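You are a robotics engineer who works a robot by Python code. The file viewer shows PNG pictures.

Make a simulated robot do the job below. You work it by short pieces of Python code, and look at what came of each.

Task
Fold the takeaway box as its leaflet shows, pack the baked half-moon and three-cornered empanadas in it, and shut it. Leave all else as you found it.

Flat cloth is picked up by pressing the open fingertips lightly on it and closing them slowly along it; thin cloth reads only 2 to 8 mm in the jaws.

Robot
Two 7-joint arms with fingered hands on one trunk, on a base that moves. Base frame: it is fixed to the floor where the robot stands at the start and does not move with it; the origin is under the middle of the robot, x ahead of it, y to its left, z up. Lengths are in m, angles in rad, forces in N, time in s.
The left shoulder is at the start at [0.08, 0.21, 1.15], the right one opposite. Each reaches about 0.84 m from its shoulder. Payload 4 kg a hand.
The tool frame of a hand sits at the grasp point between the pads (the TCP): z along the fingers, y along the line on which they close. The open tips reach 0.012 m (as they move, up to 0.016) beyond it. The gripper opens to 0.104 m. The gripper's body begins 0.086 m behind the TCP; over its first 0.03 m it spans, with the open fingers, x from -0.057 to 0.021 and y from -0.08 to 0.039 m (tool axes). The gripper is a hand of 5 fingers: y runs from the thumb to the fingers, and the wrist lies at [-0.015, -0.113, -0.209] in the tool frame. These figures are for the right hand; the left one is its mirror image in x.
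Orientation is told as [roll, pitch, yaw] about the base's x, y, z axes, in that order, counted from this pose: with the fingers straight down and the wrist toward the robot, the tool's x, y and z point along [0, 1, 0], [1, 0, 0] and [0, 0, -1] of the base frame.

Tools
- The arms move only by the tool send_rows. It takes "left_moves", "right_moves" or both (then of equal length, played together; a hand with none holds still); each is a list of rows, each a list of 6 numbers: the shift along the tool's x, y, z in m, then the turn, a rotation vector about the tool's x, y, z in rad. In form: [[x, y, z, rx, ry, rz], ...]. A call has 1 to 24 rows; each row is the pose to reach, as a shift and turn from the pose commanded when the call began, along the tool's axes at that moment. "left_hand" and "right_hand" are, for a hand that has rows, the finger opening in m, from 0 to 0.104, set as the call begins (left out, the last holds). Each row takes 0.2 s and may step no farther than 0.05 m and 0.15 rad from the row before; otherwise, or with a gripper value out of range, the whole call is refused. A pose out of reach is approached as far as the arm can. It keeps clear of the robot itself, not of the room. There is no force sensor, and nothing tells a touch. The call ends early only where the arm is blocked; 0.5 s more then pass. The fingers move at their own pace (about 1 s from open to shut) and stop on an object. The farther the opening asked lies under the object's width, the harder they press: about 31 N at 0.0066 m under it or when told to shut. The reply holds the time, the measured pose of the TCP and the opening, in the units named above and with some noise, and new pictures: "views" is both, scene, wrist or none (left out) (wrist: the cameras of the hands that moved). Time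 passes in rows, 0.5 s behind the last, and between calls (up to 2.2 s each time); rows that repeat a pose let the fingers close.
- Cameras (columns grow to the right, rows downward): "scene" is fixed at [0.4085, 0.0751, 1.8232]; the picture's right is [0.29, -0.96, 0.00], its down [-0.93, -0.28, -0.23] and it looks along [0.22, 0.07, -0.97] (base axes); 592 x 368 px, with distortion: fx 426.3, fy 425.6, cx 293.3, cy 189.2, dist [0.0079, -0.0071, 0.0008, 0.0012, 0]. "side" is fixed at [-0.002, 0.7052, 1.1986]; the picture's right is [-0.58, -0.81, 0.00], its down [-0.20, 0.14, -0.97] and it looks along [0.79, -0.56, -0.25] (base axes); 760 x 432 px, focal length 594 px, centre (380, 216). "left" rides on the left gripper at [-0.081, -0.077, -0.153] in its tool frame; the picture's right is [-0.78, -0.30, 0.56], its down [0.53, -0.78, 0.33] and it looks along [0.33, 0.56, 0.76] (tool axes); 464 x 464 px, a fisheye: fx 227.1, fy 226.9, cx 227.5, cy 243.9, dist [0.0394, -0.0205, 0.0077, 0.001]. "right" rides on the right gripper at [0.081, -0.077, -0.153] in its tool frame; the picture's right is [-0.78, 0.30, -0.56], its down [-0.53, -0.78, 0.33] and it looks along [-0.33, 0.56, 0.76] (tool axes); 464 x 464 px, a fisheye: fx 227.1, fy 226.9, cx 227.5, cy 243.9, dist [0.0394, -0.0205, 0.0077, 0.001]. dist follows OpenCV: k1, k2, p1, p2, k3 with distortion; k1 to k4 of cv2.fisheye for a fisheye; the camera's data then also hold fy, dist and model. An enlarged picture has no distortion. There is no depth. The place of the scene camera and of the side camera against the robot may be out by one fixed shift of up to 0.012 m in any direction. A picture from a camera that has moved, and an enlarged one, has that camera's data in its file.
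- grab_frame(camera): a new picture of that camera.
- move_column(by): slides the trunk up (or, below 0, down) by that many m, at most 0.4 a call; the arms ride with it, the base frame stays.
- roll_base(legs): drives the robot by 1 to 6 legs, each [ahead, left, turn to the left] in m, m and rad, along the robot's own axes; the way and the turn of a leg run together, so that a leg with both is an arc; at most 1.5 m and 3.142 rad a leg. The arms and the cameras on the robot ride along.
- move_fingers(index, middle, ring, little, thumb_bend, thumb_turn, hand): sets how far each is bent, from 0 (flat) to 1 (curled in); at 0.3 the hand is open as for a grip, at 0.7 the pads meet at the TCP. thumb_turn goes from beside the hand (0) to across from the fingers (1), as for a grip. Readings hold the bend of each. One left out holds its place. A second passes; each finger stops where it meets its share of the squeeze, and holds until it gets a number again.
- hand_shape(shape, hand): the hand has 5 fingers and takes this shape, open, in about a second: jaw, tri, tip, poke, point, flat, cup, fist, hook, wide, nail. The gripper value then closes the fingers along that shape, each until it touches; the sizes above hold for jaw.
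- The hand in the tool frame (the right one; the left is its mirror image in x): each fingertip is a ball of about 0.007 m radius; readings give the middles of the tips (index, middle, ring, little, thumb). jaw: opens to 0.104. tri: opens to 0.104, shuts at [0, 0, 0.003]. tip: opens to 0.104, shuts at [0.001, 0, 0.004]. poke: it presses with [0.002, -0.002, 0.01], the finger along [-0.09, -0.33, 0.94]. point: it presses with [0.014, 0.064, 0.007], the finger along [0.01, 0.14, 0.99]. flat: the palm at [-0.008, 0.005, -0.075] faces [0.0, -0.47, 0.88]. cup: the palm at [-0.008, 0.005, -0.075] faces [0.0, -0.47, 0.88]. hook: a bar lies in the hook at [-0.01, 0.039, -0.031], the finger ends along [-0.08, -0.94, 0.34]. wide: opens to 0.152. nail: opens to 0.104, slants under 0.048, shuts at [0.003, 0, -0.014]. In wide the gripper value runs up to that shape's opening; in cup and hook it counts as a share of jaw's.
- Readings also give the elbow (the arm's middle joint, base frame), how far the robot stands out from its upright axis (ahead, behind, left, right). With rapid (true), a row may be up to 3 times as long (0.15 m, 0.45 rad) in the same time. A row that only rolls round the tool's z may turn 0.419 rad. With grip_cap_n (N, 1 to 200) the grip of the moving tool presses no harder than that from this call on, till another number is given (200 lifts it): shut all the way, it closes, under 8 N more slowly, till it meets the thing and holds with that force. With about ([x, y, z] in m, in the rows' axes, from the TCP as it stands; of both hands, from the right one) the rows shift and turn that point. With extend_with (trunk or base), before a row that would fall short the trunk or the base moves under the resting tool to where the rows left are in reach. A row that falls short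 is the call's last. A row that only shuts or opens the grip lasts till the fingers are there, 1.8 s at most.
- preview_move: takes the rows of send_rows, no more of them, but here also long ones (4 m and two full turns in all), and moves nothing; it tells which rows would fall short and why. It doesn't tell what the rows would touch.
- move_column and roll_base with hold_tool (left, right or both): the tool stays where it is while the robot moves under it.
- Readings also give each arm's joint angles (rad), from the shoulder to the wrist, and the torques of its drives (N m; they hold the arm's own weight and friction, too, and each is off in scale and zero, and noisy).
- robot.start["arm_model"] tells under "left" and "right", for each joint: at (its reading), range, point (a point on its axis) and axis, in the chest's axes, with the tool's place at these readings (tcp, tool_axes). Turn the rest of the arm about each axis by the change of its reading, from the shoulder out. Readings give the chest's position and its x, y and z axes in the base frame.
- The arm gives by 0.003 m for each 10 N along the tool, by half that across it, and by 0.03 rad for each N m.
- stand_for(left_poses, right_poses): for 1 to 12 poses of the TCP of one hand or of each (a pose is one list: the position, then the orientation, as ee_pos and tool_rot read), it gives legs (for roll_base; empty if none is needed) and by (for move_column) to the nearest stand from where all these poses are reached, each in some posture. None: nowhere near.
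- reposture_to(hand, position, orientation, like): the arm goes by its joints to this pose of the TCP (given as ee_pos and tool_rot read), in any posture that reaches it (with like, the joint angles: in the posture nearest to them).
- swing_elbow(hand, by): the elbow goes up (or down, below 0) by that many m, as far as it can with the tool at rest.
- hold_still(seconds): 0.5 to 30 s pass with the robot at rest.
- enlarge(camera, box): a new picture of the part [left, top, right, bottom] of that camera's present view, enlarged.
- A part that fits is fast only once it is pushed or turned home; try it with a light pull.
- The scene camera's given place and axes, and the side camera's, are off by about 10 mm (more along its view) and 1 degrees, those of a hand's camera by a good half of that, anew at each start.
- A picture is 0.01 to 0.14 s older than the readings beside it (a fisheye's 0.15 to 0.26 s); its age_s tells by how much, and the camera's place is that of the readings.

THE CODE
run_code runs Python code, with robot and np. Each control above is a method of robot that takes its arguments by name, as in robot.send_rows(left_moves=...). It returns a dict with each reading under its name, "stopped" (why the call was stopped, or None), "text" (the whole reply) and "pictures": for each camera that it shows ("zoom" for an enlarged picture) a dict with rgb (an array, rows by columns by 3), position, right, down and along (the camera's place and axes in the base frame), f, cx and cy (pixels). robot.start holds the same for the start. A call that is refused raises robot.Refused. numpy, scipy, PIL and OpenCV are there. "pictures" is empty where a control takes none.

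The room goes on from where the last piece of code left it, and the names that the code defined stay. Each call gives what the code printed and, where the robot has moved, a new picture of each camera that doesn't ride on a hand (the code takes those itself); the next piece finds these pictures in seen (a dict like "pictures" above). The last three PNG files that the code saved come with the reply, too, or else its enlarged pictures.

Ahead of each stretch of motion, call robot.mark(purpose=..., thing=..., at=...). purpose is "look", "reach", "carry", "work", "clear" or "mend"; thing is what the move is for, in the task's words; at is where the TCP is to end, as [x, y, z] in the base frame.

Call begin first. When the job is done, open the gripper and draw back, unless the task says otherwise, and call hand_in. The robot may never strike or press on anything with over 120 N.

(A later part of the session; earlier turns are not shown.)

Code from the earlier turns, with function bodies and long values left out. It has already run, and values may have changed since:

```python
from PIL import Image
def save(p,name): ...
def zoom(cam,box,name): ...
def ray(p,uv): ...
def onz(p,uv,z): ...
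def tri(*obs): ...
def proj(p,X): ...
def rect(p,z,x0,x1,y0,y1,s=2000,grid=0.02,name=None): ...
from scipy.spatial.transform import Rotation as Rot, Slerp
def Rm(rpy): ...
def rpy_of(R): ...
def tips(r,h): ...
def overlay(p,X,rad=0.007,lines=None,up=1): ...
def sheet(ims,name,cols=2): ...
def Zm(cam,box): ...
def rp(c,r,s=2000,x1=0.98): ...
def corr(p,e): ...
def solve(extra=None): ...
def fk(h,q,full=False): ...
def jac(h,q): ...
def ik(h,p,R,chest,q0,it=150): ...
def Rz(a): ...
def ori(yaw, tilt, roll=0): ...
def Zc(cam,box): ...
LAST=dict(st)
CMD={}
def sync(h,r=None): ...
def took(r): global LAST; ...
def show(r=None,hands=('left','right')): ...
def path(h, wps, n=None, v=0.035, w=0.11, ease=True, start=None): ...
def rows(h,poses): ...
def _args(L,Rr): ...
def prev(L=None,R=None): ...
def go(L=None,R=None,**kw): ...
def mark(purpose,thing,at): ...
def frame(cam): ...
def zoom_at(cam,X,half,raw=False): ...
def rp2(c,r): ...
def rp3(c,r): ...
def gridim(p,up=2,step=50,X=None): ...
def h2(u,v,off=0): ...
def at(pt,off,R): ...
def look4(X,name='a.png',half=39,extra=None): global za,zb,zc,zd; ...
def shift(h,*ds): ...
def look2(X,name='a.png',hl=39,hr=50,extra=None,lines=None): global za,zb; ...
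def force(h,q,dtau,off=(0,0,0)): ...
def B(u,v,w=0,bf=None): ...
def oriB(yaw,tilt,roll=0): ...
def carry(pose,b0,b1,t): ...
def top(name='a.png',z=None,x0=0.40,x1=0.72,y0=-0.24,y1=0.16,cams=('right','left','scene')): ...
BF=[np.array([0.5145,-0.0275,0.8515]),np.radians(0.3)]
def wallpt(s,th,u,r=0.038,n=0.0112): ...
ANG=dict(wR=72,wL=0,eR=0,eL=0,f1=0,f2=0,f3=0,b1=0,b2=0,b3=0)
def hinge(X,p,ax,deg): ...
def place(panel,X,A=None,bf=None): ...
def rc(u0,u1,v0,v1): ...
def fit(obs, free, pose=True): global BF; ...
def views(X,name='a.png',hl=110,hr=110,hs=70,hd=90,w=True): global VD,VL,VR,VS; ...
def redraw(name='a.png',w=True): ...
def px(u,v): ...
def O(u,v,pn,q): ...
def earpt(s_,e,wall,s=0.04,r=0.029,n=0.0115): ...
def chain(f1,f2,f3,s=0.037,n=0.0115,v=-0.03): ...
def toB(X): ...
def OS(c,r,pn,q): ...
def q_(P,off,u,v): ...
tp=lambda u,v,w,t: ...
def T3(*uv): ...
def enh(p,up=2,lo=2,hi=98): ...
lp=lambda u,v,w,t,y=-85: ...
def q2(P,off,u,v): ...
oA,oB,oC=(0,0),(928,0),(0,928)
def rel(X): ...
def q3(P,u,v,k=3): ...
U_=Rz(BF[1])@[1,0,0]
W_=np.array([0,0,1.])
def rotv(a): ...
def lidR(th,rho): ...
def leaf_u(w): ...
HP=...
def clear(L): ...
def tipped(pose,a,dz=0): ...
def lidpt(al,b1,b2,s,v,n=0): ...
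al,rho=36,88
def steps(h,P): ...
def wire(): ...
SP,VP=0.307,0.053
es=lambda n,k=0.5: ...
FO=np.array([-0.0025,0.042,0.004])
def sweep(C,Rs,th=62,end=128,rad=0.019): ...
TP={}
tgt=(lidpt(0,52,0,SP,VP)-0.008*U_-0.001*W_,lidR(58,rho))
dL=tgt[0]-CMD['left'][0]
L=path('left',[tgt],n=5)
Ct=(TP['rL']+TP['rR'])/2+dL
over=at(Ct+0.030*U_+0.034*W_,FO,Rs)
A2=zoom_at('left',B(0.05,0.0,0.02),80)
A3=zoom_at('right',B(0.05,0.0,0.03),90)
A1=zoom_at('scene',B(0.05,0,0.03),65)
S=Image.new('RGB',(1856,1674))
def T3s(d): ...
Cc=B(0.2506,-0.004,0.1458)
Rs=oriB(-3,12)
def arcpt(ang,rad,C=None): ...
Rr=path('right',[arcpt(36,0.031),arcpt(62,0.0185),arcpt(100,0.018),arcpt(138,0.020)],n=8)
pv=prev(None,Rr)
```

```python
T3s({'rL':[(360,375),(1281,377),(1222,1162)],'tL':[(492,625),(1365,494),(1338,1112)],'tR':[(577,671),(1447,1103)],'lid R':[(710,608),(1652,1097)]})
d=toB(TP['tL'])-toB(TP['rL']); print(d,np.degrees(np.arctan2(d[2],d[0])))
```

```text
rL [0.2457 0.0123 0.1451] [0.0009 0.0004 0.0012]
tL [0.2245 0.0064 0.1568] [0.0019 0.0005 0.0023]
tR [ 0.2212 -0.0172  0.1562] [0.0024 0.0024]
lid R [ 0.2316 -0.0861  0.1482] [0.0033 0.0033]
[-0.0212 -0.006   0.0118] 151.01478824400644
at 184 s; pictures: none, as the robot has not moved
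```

```python
fp=lambda u,w,v=-0.003,y=-5: at(B(u,v,w),FO,oriB(y,12))
Rr=path('right',[fp(0.2305,0.1555),fp(0.2290,0.149),fp(0.2325,0.1435)],n=4)
r=go(None,Rr); show()
print(toB(tips(LAST,'right')).round(4))
views(Cc-0.012*U_,hl=45,hr=55,hs=130,hd=35,w=False)
```

```text
left pos [0.8076 0.0496 0.9791] dev mm [ 1.2  0.9 -0.3] drot [-0.002  0.001  0.002] w 0.0 jaw
   q [0.511, 0.621, -0.749, 1.197, 1.381, -0.817, 0.955] tau [-0.11, 10.93, 2.45, 7.46, 1.09, 0.86, -0.04] elbow [0.3836, 0.3005, 0.9844]
   tips [[-0.003, 0.0076, 0.0028], [0.0111, 0.0046, 0.0041], [0.0274, 0.002, -0.001], [0.0428, 0.0019, -0.0132], [0.0031, -0.0055, 0.0027]] bend [0.7, 0.71, 0.72, 0.72, 0.7, 1.0]
right pos [ 0.7694 -0.0048  0.9901] dev mm [-0.1  2.2 -0.1] drot [-0.001 -0.007 -0.002] w 0.0693 jaw
   q [-0.593, 0.66, 0.192, 1.513, 2.759, 1.325, -2.876] tau [0.11, 9.72, -0.41, 4.56, -0.24, -0.44, -0.14] elbow [0.3875, -0.1102, 0.988]
   tips [[0.0051, 0.0421, 0.0043], [-0.0111, 0.0423, 0.0034], [-0.0276, 0.0433, -0.0004], [-0.0433, 0.0429, -0.0133], [-0.0002, -0.0426, 0.003]] bend [0.43, 0.43, 0.43, 0.43, 0.44, 0.99]
chest [0.1746, 0.0005, 1.2391] t 185.8
[[ 0.2335  0.0066  0.1434]
 [ 0.2321 -0.0095  0.1444]
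 [ 0.2308 -0.0259  0.1483]
 [ 0.2263 -0.0413  0.1608]
 [ 0.1504  0.0087  0.1265]]
at 186 s; pictures: scene, side, a.png
```

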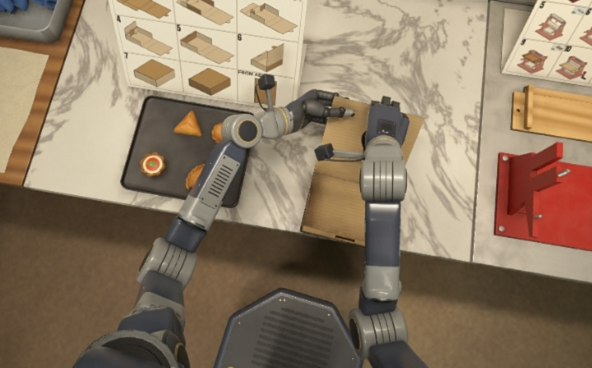

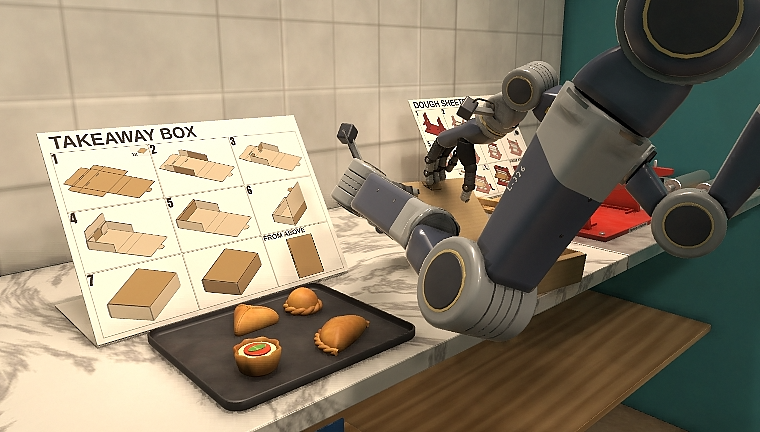

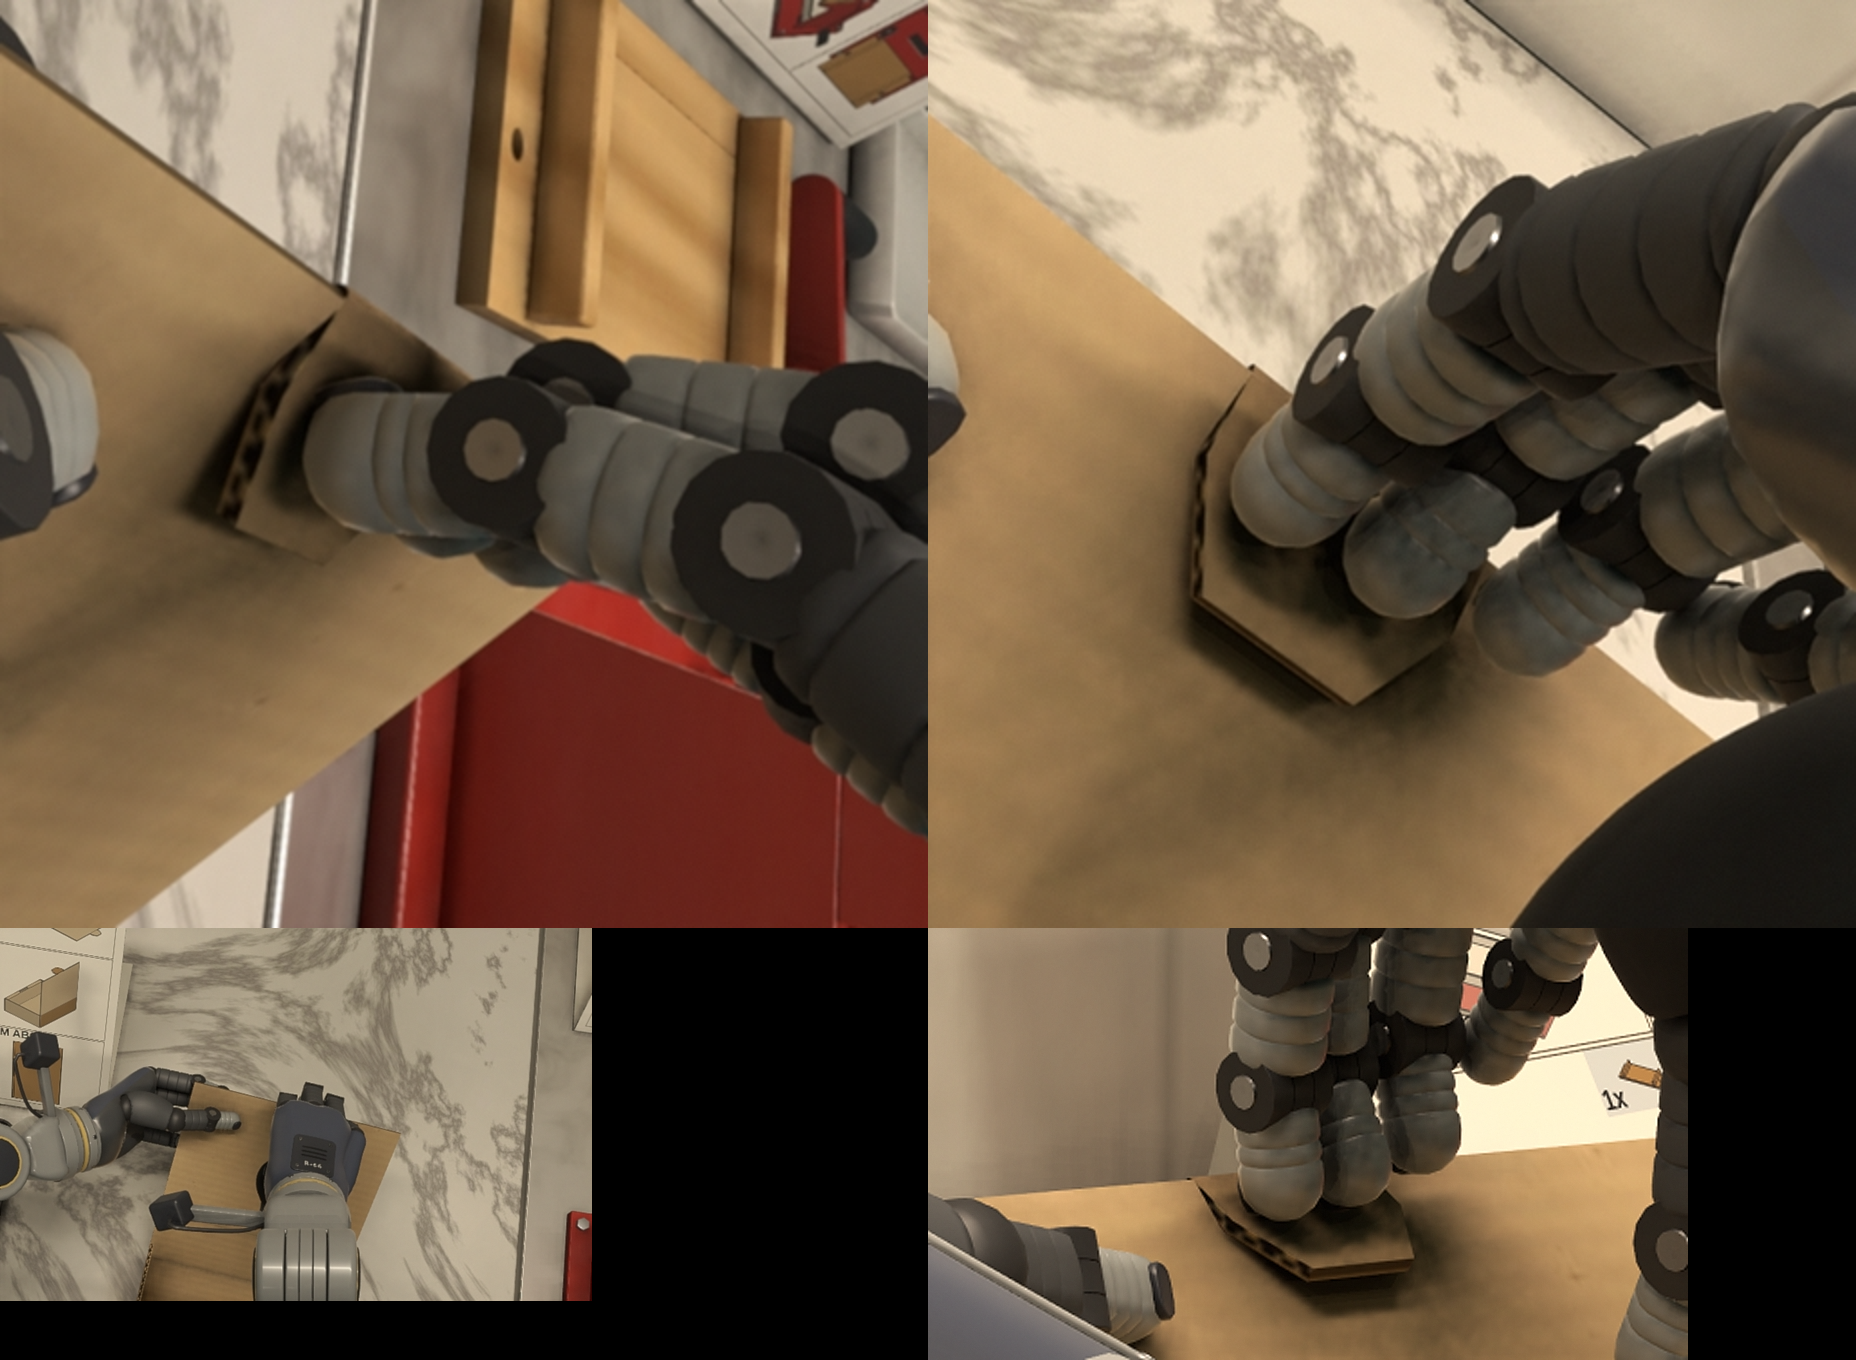

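```python
T3s({'rL':[(343,293),(1254,368),(1197,1178)],'tL':[(236,528),(1200,595),(1310,1268)],'tR':[(325,562),(1353,704),(1413,1259)]})
d=toB(TP['tL'])-toB(TP['rL']); print(d,np.degrees(np.arctan2(d[2],d[0]+0.001))%360)
Rr=path('right',[fp(0.2335,0.157),fp(0.243,0.172),fp(0.245,0.20,v=-0.008)],n=5)
mark('clear',"takeaway box: lid's tongue",Rr[-1][0])
r=go(None,Rr); show()
views(Cc-0.010*U_,hl=45,hr=55,hs=130,hd=35,w=False)
```

```text
rL [0.2501 0.0107 0.1404] [0.0013 0.0009 0.0013]
tL [0.2262 0.0065 0.1282] [0.0021 0.0014 0.0026]
tR [ 0.2244 -0.0178  0.1267] [0.0022 0.0012 0.0025]
[-0.0239 -0.0042 -0.0122] 208.03291481201995
left pos [0.8075 0.0497 0.9795] dev mm [1.1 1.  0.1] drot [-0.002 -0.002  0.001] w 0.0 jaw
   q [0.511, 0.62, -0.747, 1.199, 1.382, -0.817, 0.951] tau [-0.61, 10.32, 1.96, 6.39, 0.86, 0.65, -0.11] elbow [0.3836, 0.3005, 0.9844]
   tips [[-0.0045, 0.0072, 0.0035], [0.0092, 0.0054, 0.0042], [0.0279, 0.0034, 0.0001], [0.0421, 0.0027, -0.013], [0.0022, -0.0069, 0.0027]] bend [0.7, 0.71, 0.71, 0.72, 0.7, 1.0]
right pos [ 0.7811 -0.0081  1.048 ] dev mm [-1.4  2.   1.3] drot [-0.001 -0.004 -0.001] w 0.0689 jaw
   q [-0.564, 0.815, 0.185, 1.489, 2.761, 1.449, -2.941] tau [0.01, 12.05, -0.76, 4.68, -0.28, -0.94, -0.1] elbow [0.4213, -0.0992, 1.017]
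   tips [[0.0063, 0.0419, 0.0035], [-0.0111, 0.0423, 0.0034], [-0.0276, 0.0433, -0.0004], [-0.0433, 0.0429, -0.0133], [-0.0002, -0.0426, 0.003]] bend [0.44, 0.43, 0.43, 0.43, 0.44, 0.99]
chest [0.1747, 0.0005, 1.2391] t 187.7
at 188 s; pictures: scene, side, a.png
```

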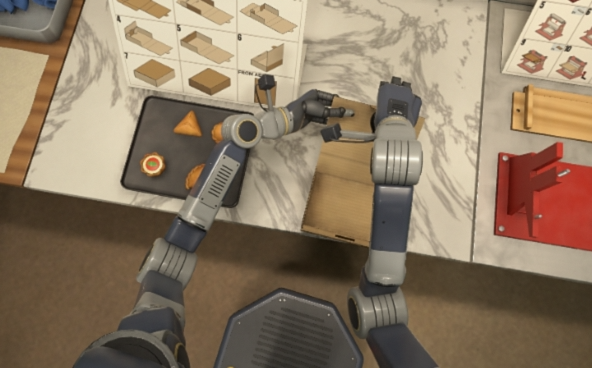

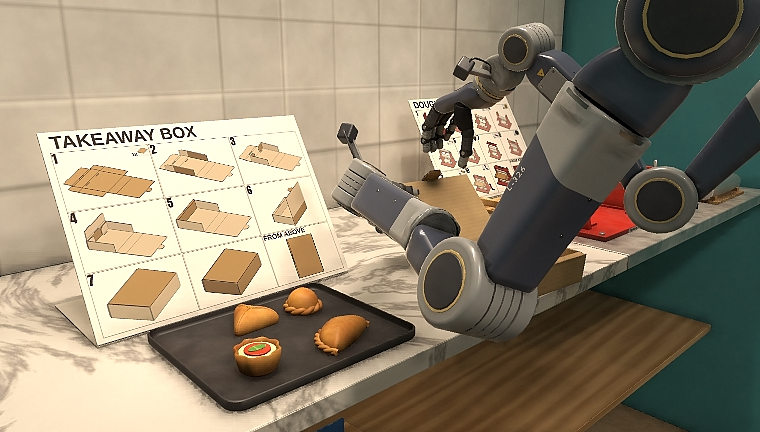

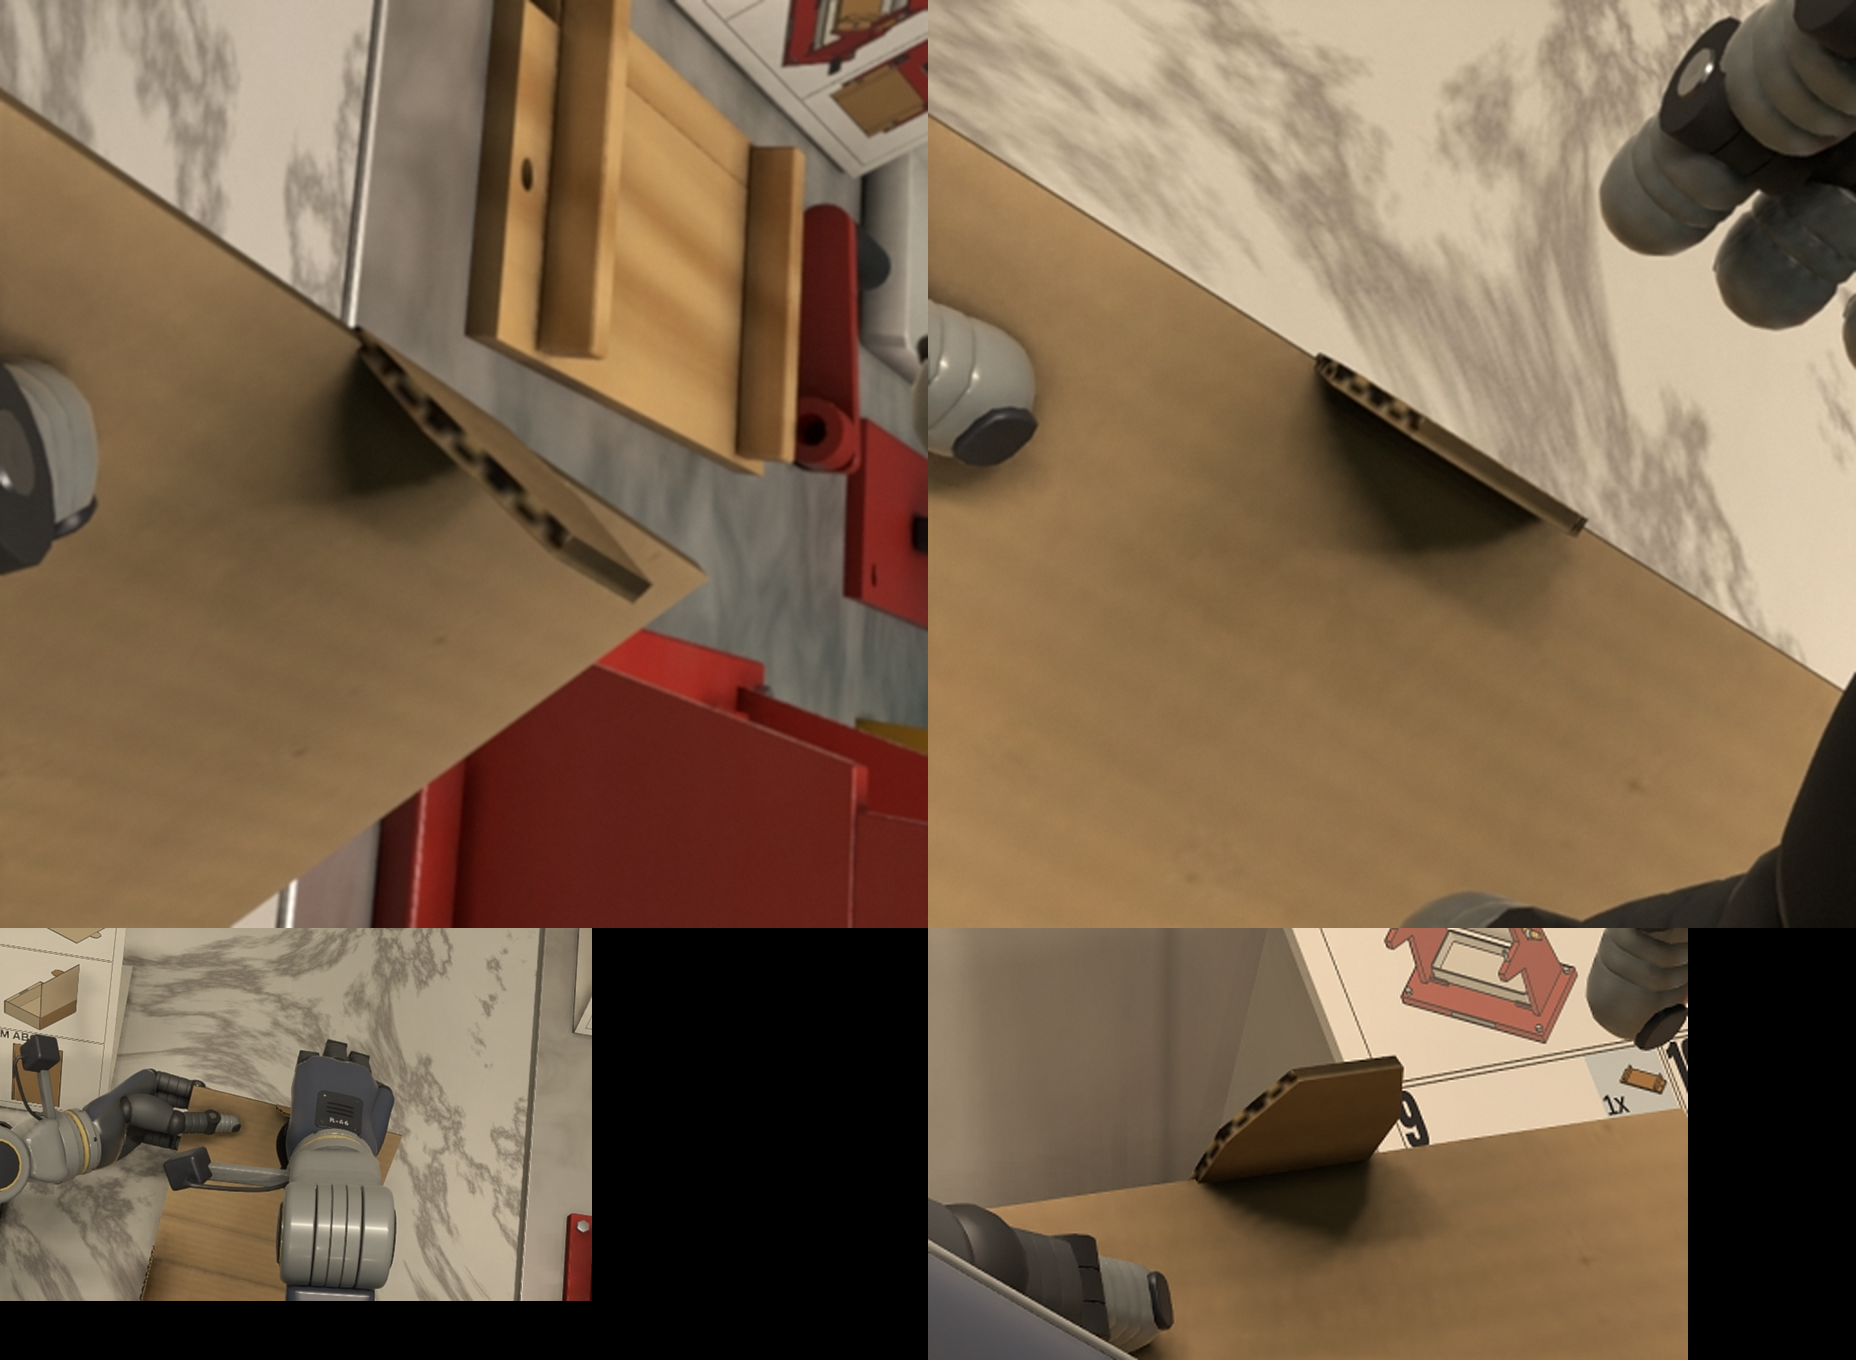

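```python
T3s({'rL':[(360,350),(1315,368),(1203,1182)],'tL':[(551,549),(1417,432),(1297,1077)],'tR':[(635,601),(1578,537),(1403,1066)],'rR':[(1538,513),(1371,1159)]})
d=toB((TP['tL']+TP['tR'])/2)-toB((TP['rL']+TP['rR'])/2); print(d,np.degrees(np.arctan2(d[2],d[0]))%360)
A2=zoom_at('left',B(0.12,-0.03,0.05),110);A3=zoom_at('right',B(0.12,0.03,0.03),110);A1=zoom_at('scene',B(0.12,0.05,0.03),100)
S=Image.new('RGB',(1856,1674));S.paste(overlay(A2,None,up=2),(0,0));S.paste(overlay(A3,None,up=2),(928,0));S.paste(overlay(A1,None,up=2),(0,928));S.save('b.png')
```

```text
rL [0.2467 0.0113 0.1426] [0.0023 0.0008 0.0029]
tL [0.2305 0.0055 0.1618] [0.0019 0.0015 0.003 ]
tR [ 0.2277 -0.0191  0.1614] [0.0021 0.0018 0.0035]
rR [ 0.2451 -0.0284  0.1394] [0.0008 0.0008]
[-0.0168  0.0018  0.0206] 129.1821134761198
at 188 s; pictures: b.png
```

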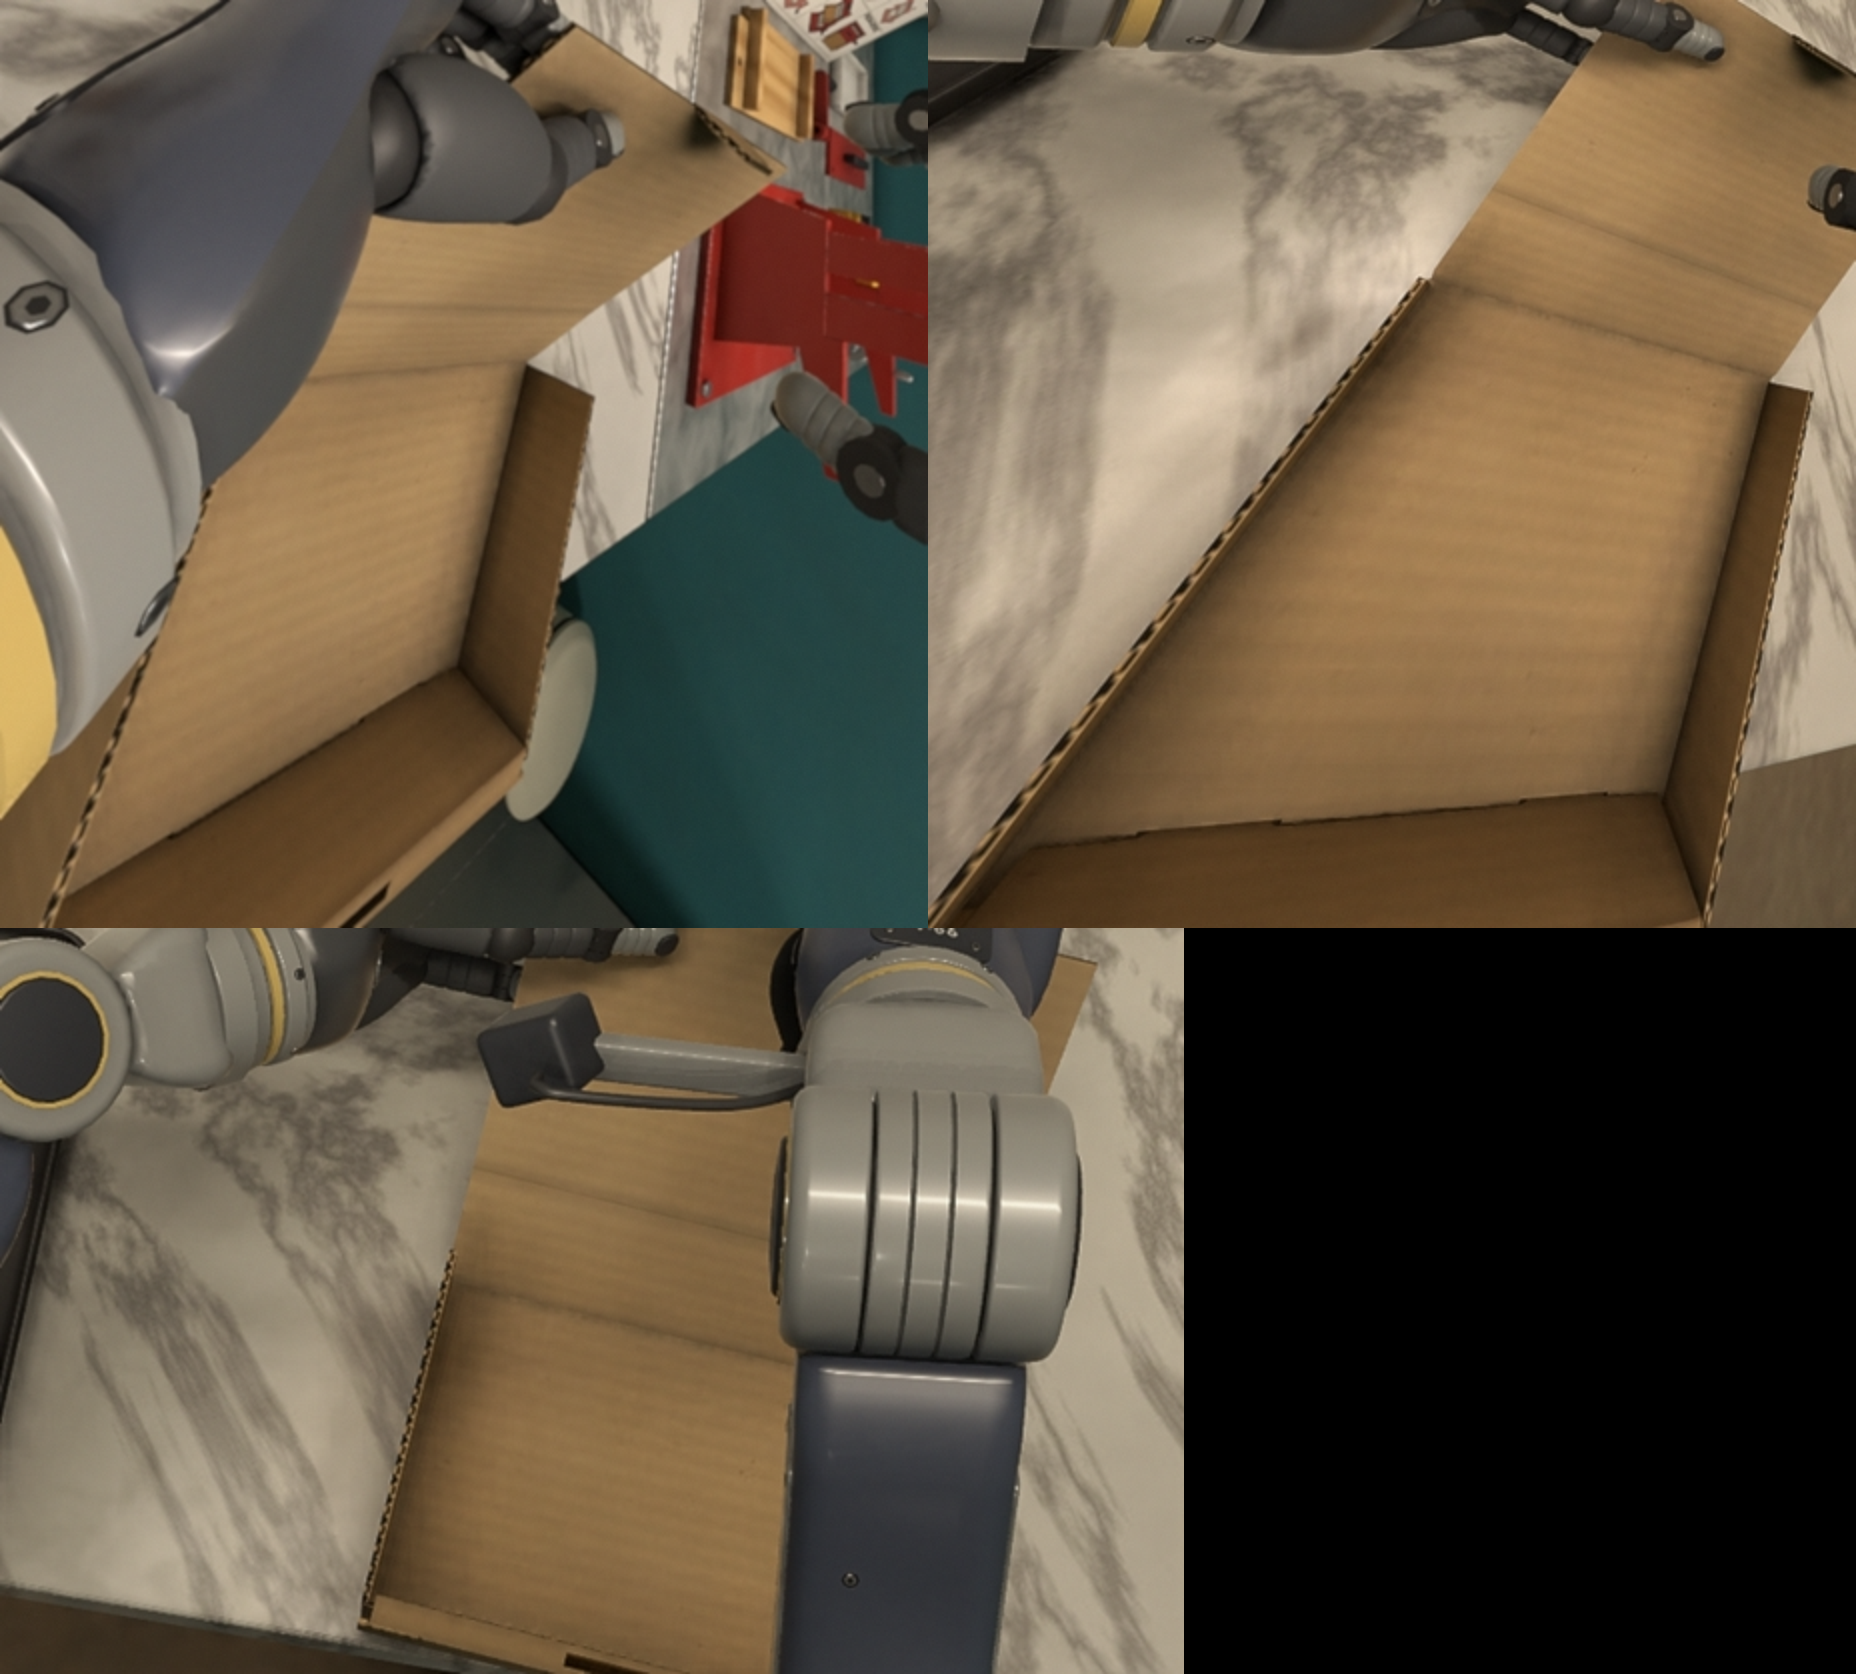

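```python
H1=zoom_at('side',[0.598,0.325,0.865],45);H2=zoom_at('side',[0.712,0.405,0.865],40);H3=zoom_at('scene',[0.712,0.405,0.865],25);H4=zoom_at('scene',[0.64,0.38,0.865],70)
S=Image.new('RGB',(1520,900));S.paste(overlay(H1,None),(0,0));S.paste(overlay(H2,None),(760,0));S.paste(overlay(H4,None),(0,440));S.paste(overlay(H3,None),(760,440));S.resize((2280,1350),Image.BICUBIC).save('c.png')
obs=[(*q2(A1,oC,453,1250),'wL',(0.14,0.146,-0.001)),(*q2(A1,oC,367,1611),'wL',(0.002,0.146,-0.001)),(*q2(A1,oC,1096,963),'b2',(0.331,-0.098,0)),(*q2(A3,oB,1810,392),'wR',(0.14,-0.146,0)),(*q2(A3,oB,1422,279),'wL',(0.14,0.146,-0.001)),(*q2(A3,oB,1770,381),'base',(0.14,-0.096,0)),(*q2(A2,oA,592,397),'wR',(0.14,-0.146,0)),(*q2(A2,oA,785,170),'b2',(0.331,-0.098,0))]
BF_old=[BF[0].copy(),BF[1]]
ANG.update(b1=50,b2=0,b3=81,f1=84.5)
fit(obs,['b1','wL','wR'])
```

```text
BF [ 0.5546 -0.0223  0.8515] 2.81 {'b1': np.float64(47.8), 'wL': np.float64(86.3), 'wR': np.float64(85.6)} res mm [2.8 2.2 5.1 0.9 2.8 2.5 5.6 3. ]
at 188 s; pictures: none, as the robot has not moved
```

```python
S.resize((1900,1125),Image.BICUBIC).save('b.png')
```

```text
at 188 s; pictures: b.png
```

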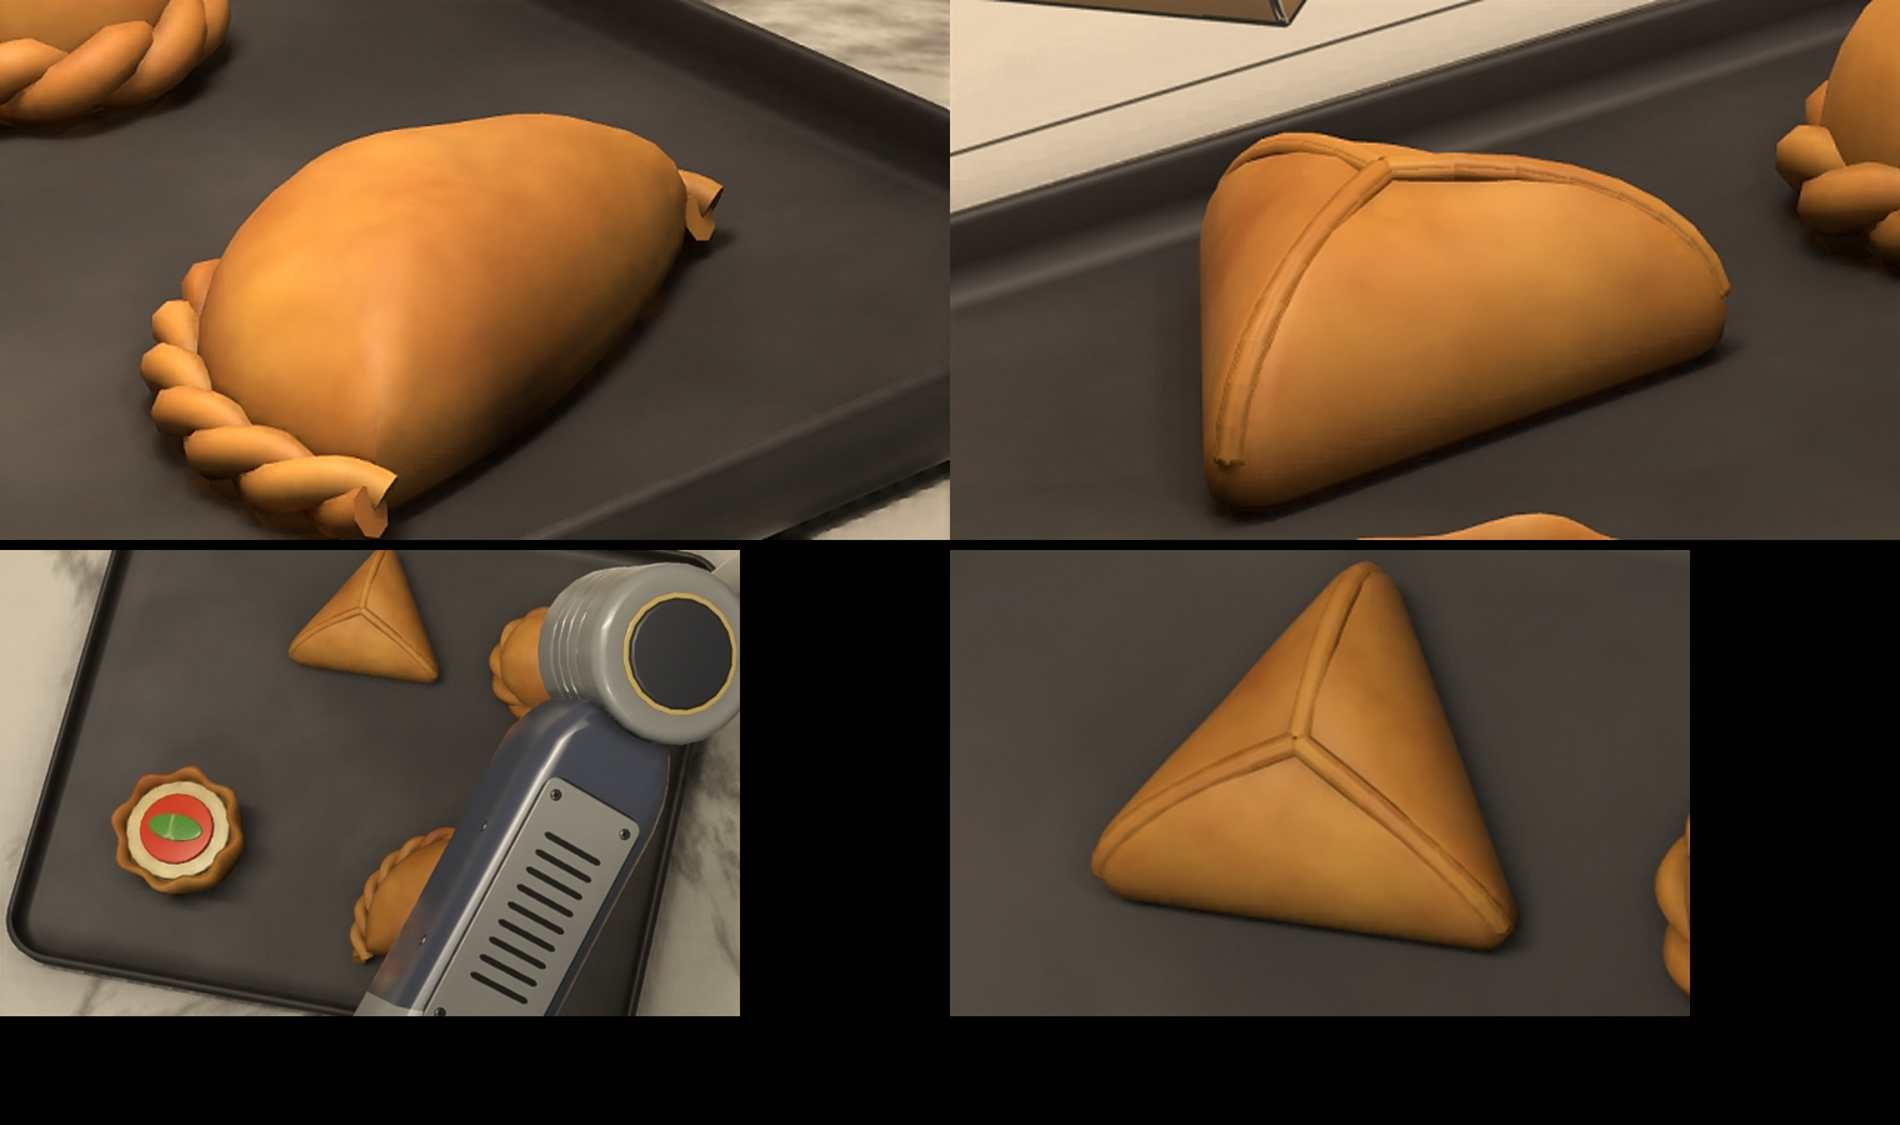

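```python
def toO(X): return (np.array(X)-BF_old[0])@Rz(BF_old[1])
def clear(L):
    m1=m2=9
    for p,R in L:
        X=toO(p+HP@R.T); m1=min(m1,X[:,2].min()); k=X[:,1]>0.165
        if k.any(): m2=min(m2,(leaf_u(X[k,2])-X[k,0]).min())
    print('min height',round(m1,3),'leaflet gap',round(m2,3))
pl,Rl=CMD['left']; dB=np.array([0.048,-0.030,0]); Rl2=Rz(np.radians(1))@Rl
L=path('left',[(pl+0.5*dB+[0,0,0.002],Rl),(pl+dB+[0,0,-0.004],Rl2)],n=6)
Rr=path('right',[(np.array([0.73,-0.12,1.05]),ori(0,16)),(np.array([0.62,-0.255,0.955]),ori(0,25))],n=9)
Vl=-Rl2[:,2]
HM=np.array([0.600,0.331,0.0])
preH=(np.array([0.598,0.329,0.925]),ori(30,0))
out=(L[-1][0]+0.068*Vl+[-0.004,0,0.004],Rl2)
sl=Slerp([0,1],Rot.from_matrix([Rl2,preH[1]]))
L2=path('left',[out,(np.array([0.76,0.16,0.995]),sl(0.3).as_matrix()),(np.array([0.65,0.28,0.975]),sl(0.75).as_matrix()),preH],n=19,ease=False,start=L[-1])
clear(L);clear(L2); print(steps('left',L+L2),steps('right',Rr))
pv=prev(L,Rr); pv2=prev([L[-1]]+L2,[Rr[-1]])
```

```text
min height 0.044 leaflet gap 0.085
min height 0.047 leaflet gap 0.027
(np.float64(0.033), 0.093) (np.float64(0.044), 0.036)
right hand would fall short: row 4, 5, 6, 7, 8, 9 (row 4: joint 5, 7 at its end (1 is at the shoulder); short by 0.043 m and 0.035 rad; another posture of the arm reaches the last pose; with extend_with the robot looks for a place from which the rows are in reach)
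left fingertips at the last pose, as now bent (base frame): [[0.863, 0.016, 0.975], [0.853, 0.015, 0.964], [0.842, 0.018, 0.95], [0.832, 0.03, 0.939], [0.848, 0.015, 0.977]]
right fingertips at the last pose, as now bent (base frame): [[0.66, -0.248, 0.97], [0.66, -0.265, 0.97], [0.659, -0.282, 0.974], [0.654, -0.297, 0.986], [0.582, -0.254, 0.934]]
right hand would fall short: row 1, 2, 3, 4, 5, 6, 7, 8, 9, 10, 11, 12, 13, 14, 15, 16, 17, 18, 19, 20 (row 1: joint 5, 7 at its end (1 is at the shoulder); short by 0.199 m and 0.157 rad; another posture of the arm reaches the last pose; with extend_with the robot looks for a place from which the rows are in reach)
left fingertips at the last pose, as now bent (base frame): [[0.605, 0.329, 0.921], [0.597, 0.341, 0.921], [0.586, 0.355, 0.925], [0.579, 0.367, 0.938], [0.591, 0.328, 0.922]]
right fingertips at the last pose, as now bent (base frame): [[0.66, -0.248, 0.97], [0.66, -0.265, 0.97], [0.659, -0.282, 0.974], [0.654, -0.297, 0.986], [0.582, -0.254, 0.934]]
at 188 s; pictures: scene, side
```

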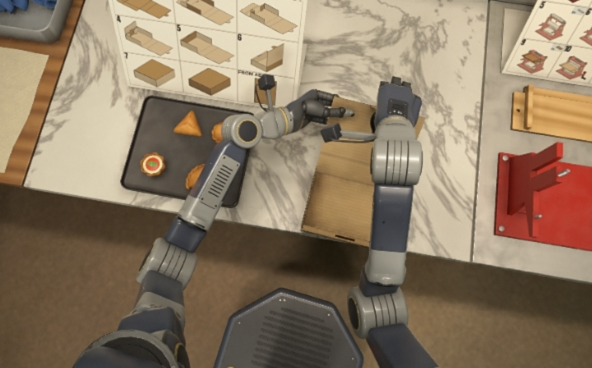

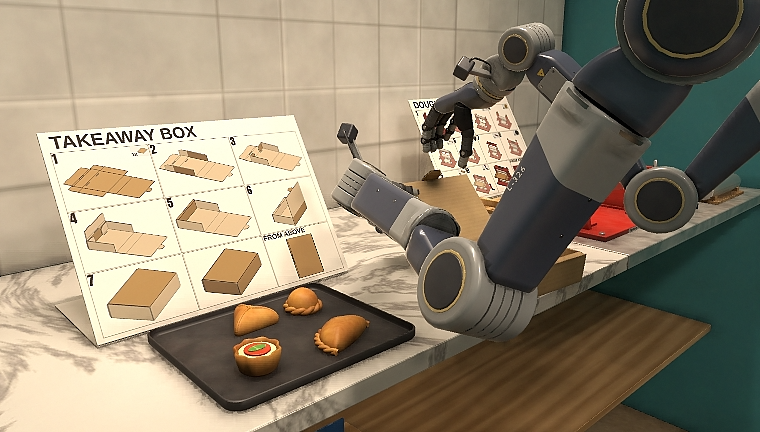

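```python
for y,t,ro,pp in ((-20,25,0,[0.62,-0.255,0.955]),(-25,40,0,[0.63,-0.255,0.97]),(0,50,0,[0.66,-0.255,1.0]),(-10,45,0,[0.66,-0.255,1.0]),(0,25,-25,[0.64,-0.24,0.98]),(-15,35,-15,[0.64,-0.25,0.98])):
    Rr=path('right',[(np.array([0.74,-0.11,1.06]),ori(y*0.6,12+0.7*(t-12),ro*0.6)),(np.array(pp),ori(y,t,ro))],n=10)
    q=robot.preview_move(**_args(None,Rr)); print((y,t,ro),steps('right',Rr),q['text'][:150].split('\n')[0])
print(robot.start['arm_model']['right'] if False else [ (j['range']) for j in robot.start['arm_model']['right']['joints']] if 'joints' in robot.start['arm_model']['right'] else robot.start['arm_model']['right'].keys())
```

```text
(-20, 25, 0) (np.float64(0.04), 0.091) every row is in reach
(-25, 40, 0) (np.float64(0.041), 0.129) every row is in reach
(0, 50, 0) (np.float64(0.037), 0.12) right hand would fall short: row 6 (row 6: joint 5 at its end (1 is at the shoulder); short by 0.011 m and 0.017 rad; another posture of the arm reach
(-10, 45, 0) (np.float64(0.037), 0.116) every row is in reach
(0, 25, -25) (np.float64(0.036), 0.101) right hand would fall short: row 10 (row 10: joint 7 at its end (1 is at the shoulder); short by 0.019 m and 0.017 rad; another posture of the arm rea
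(-15, 35, -15) (np.float64(0.038), 0.118) every row is in reach
dict_keys(['at', 'range', 'point', 'axis', 'slides', 'tcp', 'tool_axes'])
at 188 s; pictures: scene, side
```

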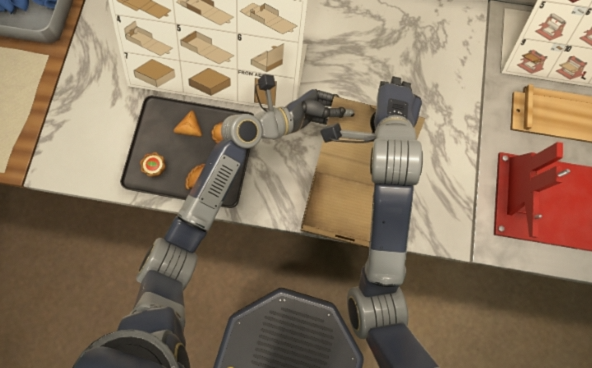

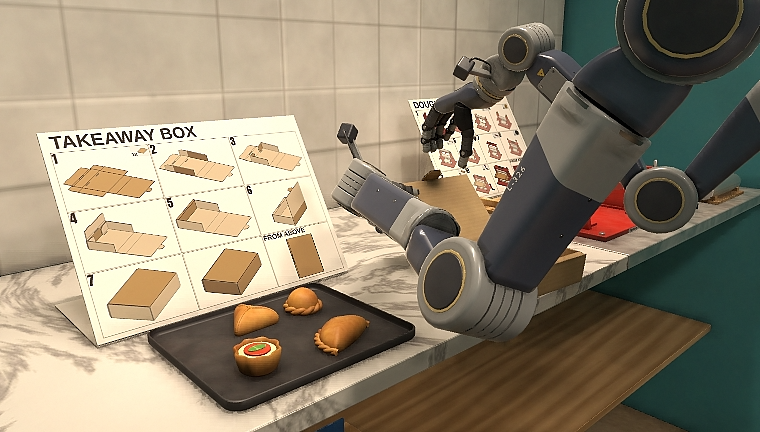

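```python
ok=None
for y,t,ro,pp in ((-12,48,0,[0.73,-0.27,1.15]),(-20,52,0,[0.73,-0.28,1.15]),(-15,55,-10,[0.74,-0.27,1.15]),(-25,60,0,[0.74,-0.28,1.15])):
    Rr=path('right',[(np.array([0.765,-0.10,1.085]),ori(y*0.7,12+0.7*(t-12),ro*0.6)),(np.array(pp),ori(y,t,ro))],n=10)
    q=robot.preview_move(**_args(L,Rr)); print((y,t,ro),steps('right',Rr),q['text'][:150].split('\n')[0])
    if 'every row' in q['text'] and steps('right',Rr)[1]<0.15: ok=Rr; break
if ok:
    mark('carry','takeaway box further onto the counter',L[-1][0])
    r=go(L,ok); show()
    BF[0]=BF[0]+dB; BF[1]+=np.radians(1)
    U_=Rz(BF[1])@[1,0,0]; V_=Rz(BF[1])@[0,1,0]; E0=B(-0.002,0,-0.003)
    views(B(0.10,0,0.04),hl=130,hr=90,hs=110,hd=110)
```

```text
(-12, 48, 0) (np.float64(0.039), 0.125) right hand would fall short: row 9, 10 (row 9: joint 5, 7 at its end (1 is at the shoulder); short by 0.012 m and 0.017 rad; another posture of the ar
(-20, 52, 0) (np.float64(0.042), 0.139) every row is in reach
left pos [0.8541 0.0187 0.9762] dev mm [-0.3  0.   0.8] drot [-0.    -0.001  0.003] w 0.0 jaw
   q [0.326, 0.752, -0.696, 0.965, 1.452, -0.712, 0.909] tau [-0.39, 12.16, 2.0, 6.48, 0.77, 0.7, -0.06] elbow [0.4296, 0.2881, 1.0083]
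   tips [[-0.0045, 0.0072, 0.0035], [0.0115, 0.0043, 0.0036], [0.027, 0.0024, -0.0004], [0.0421, 0.0027, -0.013], [0.0014, -0.0063, 0.0028]] bend [0.7, 0.71, 0.71, 0.72, 0.7, 1.0]
right pos [ 0.7295 -0.2793  1.1506] dev mm [-0.5  0.7  0.6] drot [-0.001  0.004  0.003] w 0.0689 jaw
   q [-0.202, 0.33, 0.25, 2.131, 2.738, 0.913, -2.965] tau [-0.54, 7.14, -0.44, 4.25, -0.37, -1.13, -0.03] elbow [0.3233, -0.1912, 0.949]
   tips [[0.0063, 0.0419, 0.0035], [-0.0111, 0.0423, 0.0034], [-0.0276, 0.0433, -0.0004], [-0.0433, 0.0429, -0.0133], [-0.0002, -0.0426, 0.003]] bend [0.44, 0.43, 0.43, 0.43, 0.44, 0.99]
chest [0.1744, -0.0001, 1.2391] t 190.3
at 190 s; pictures: scene, side, a.png
```

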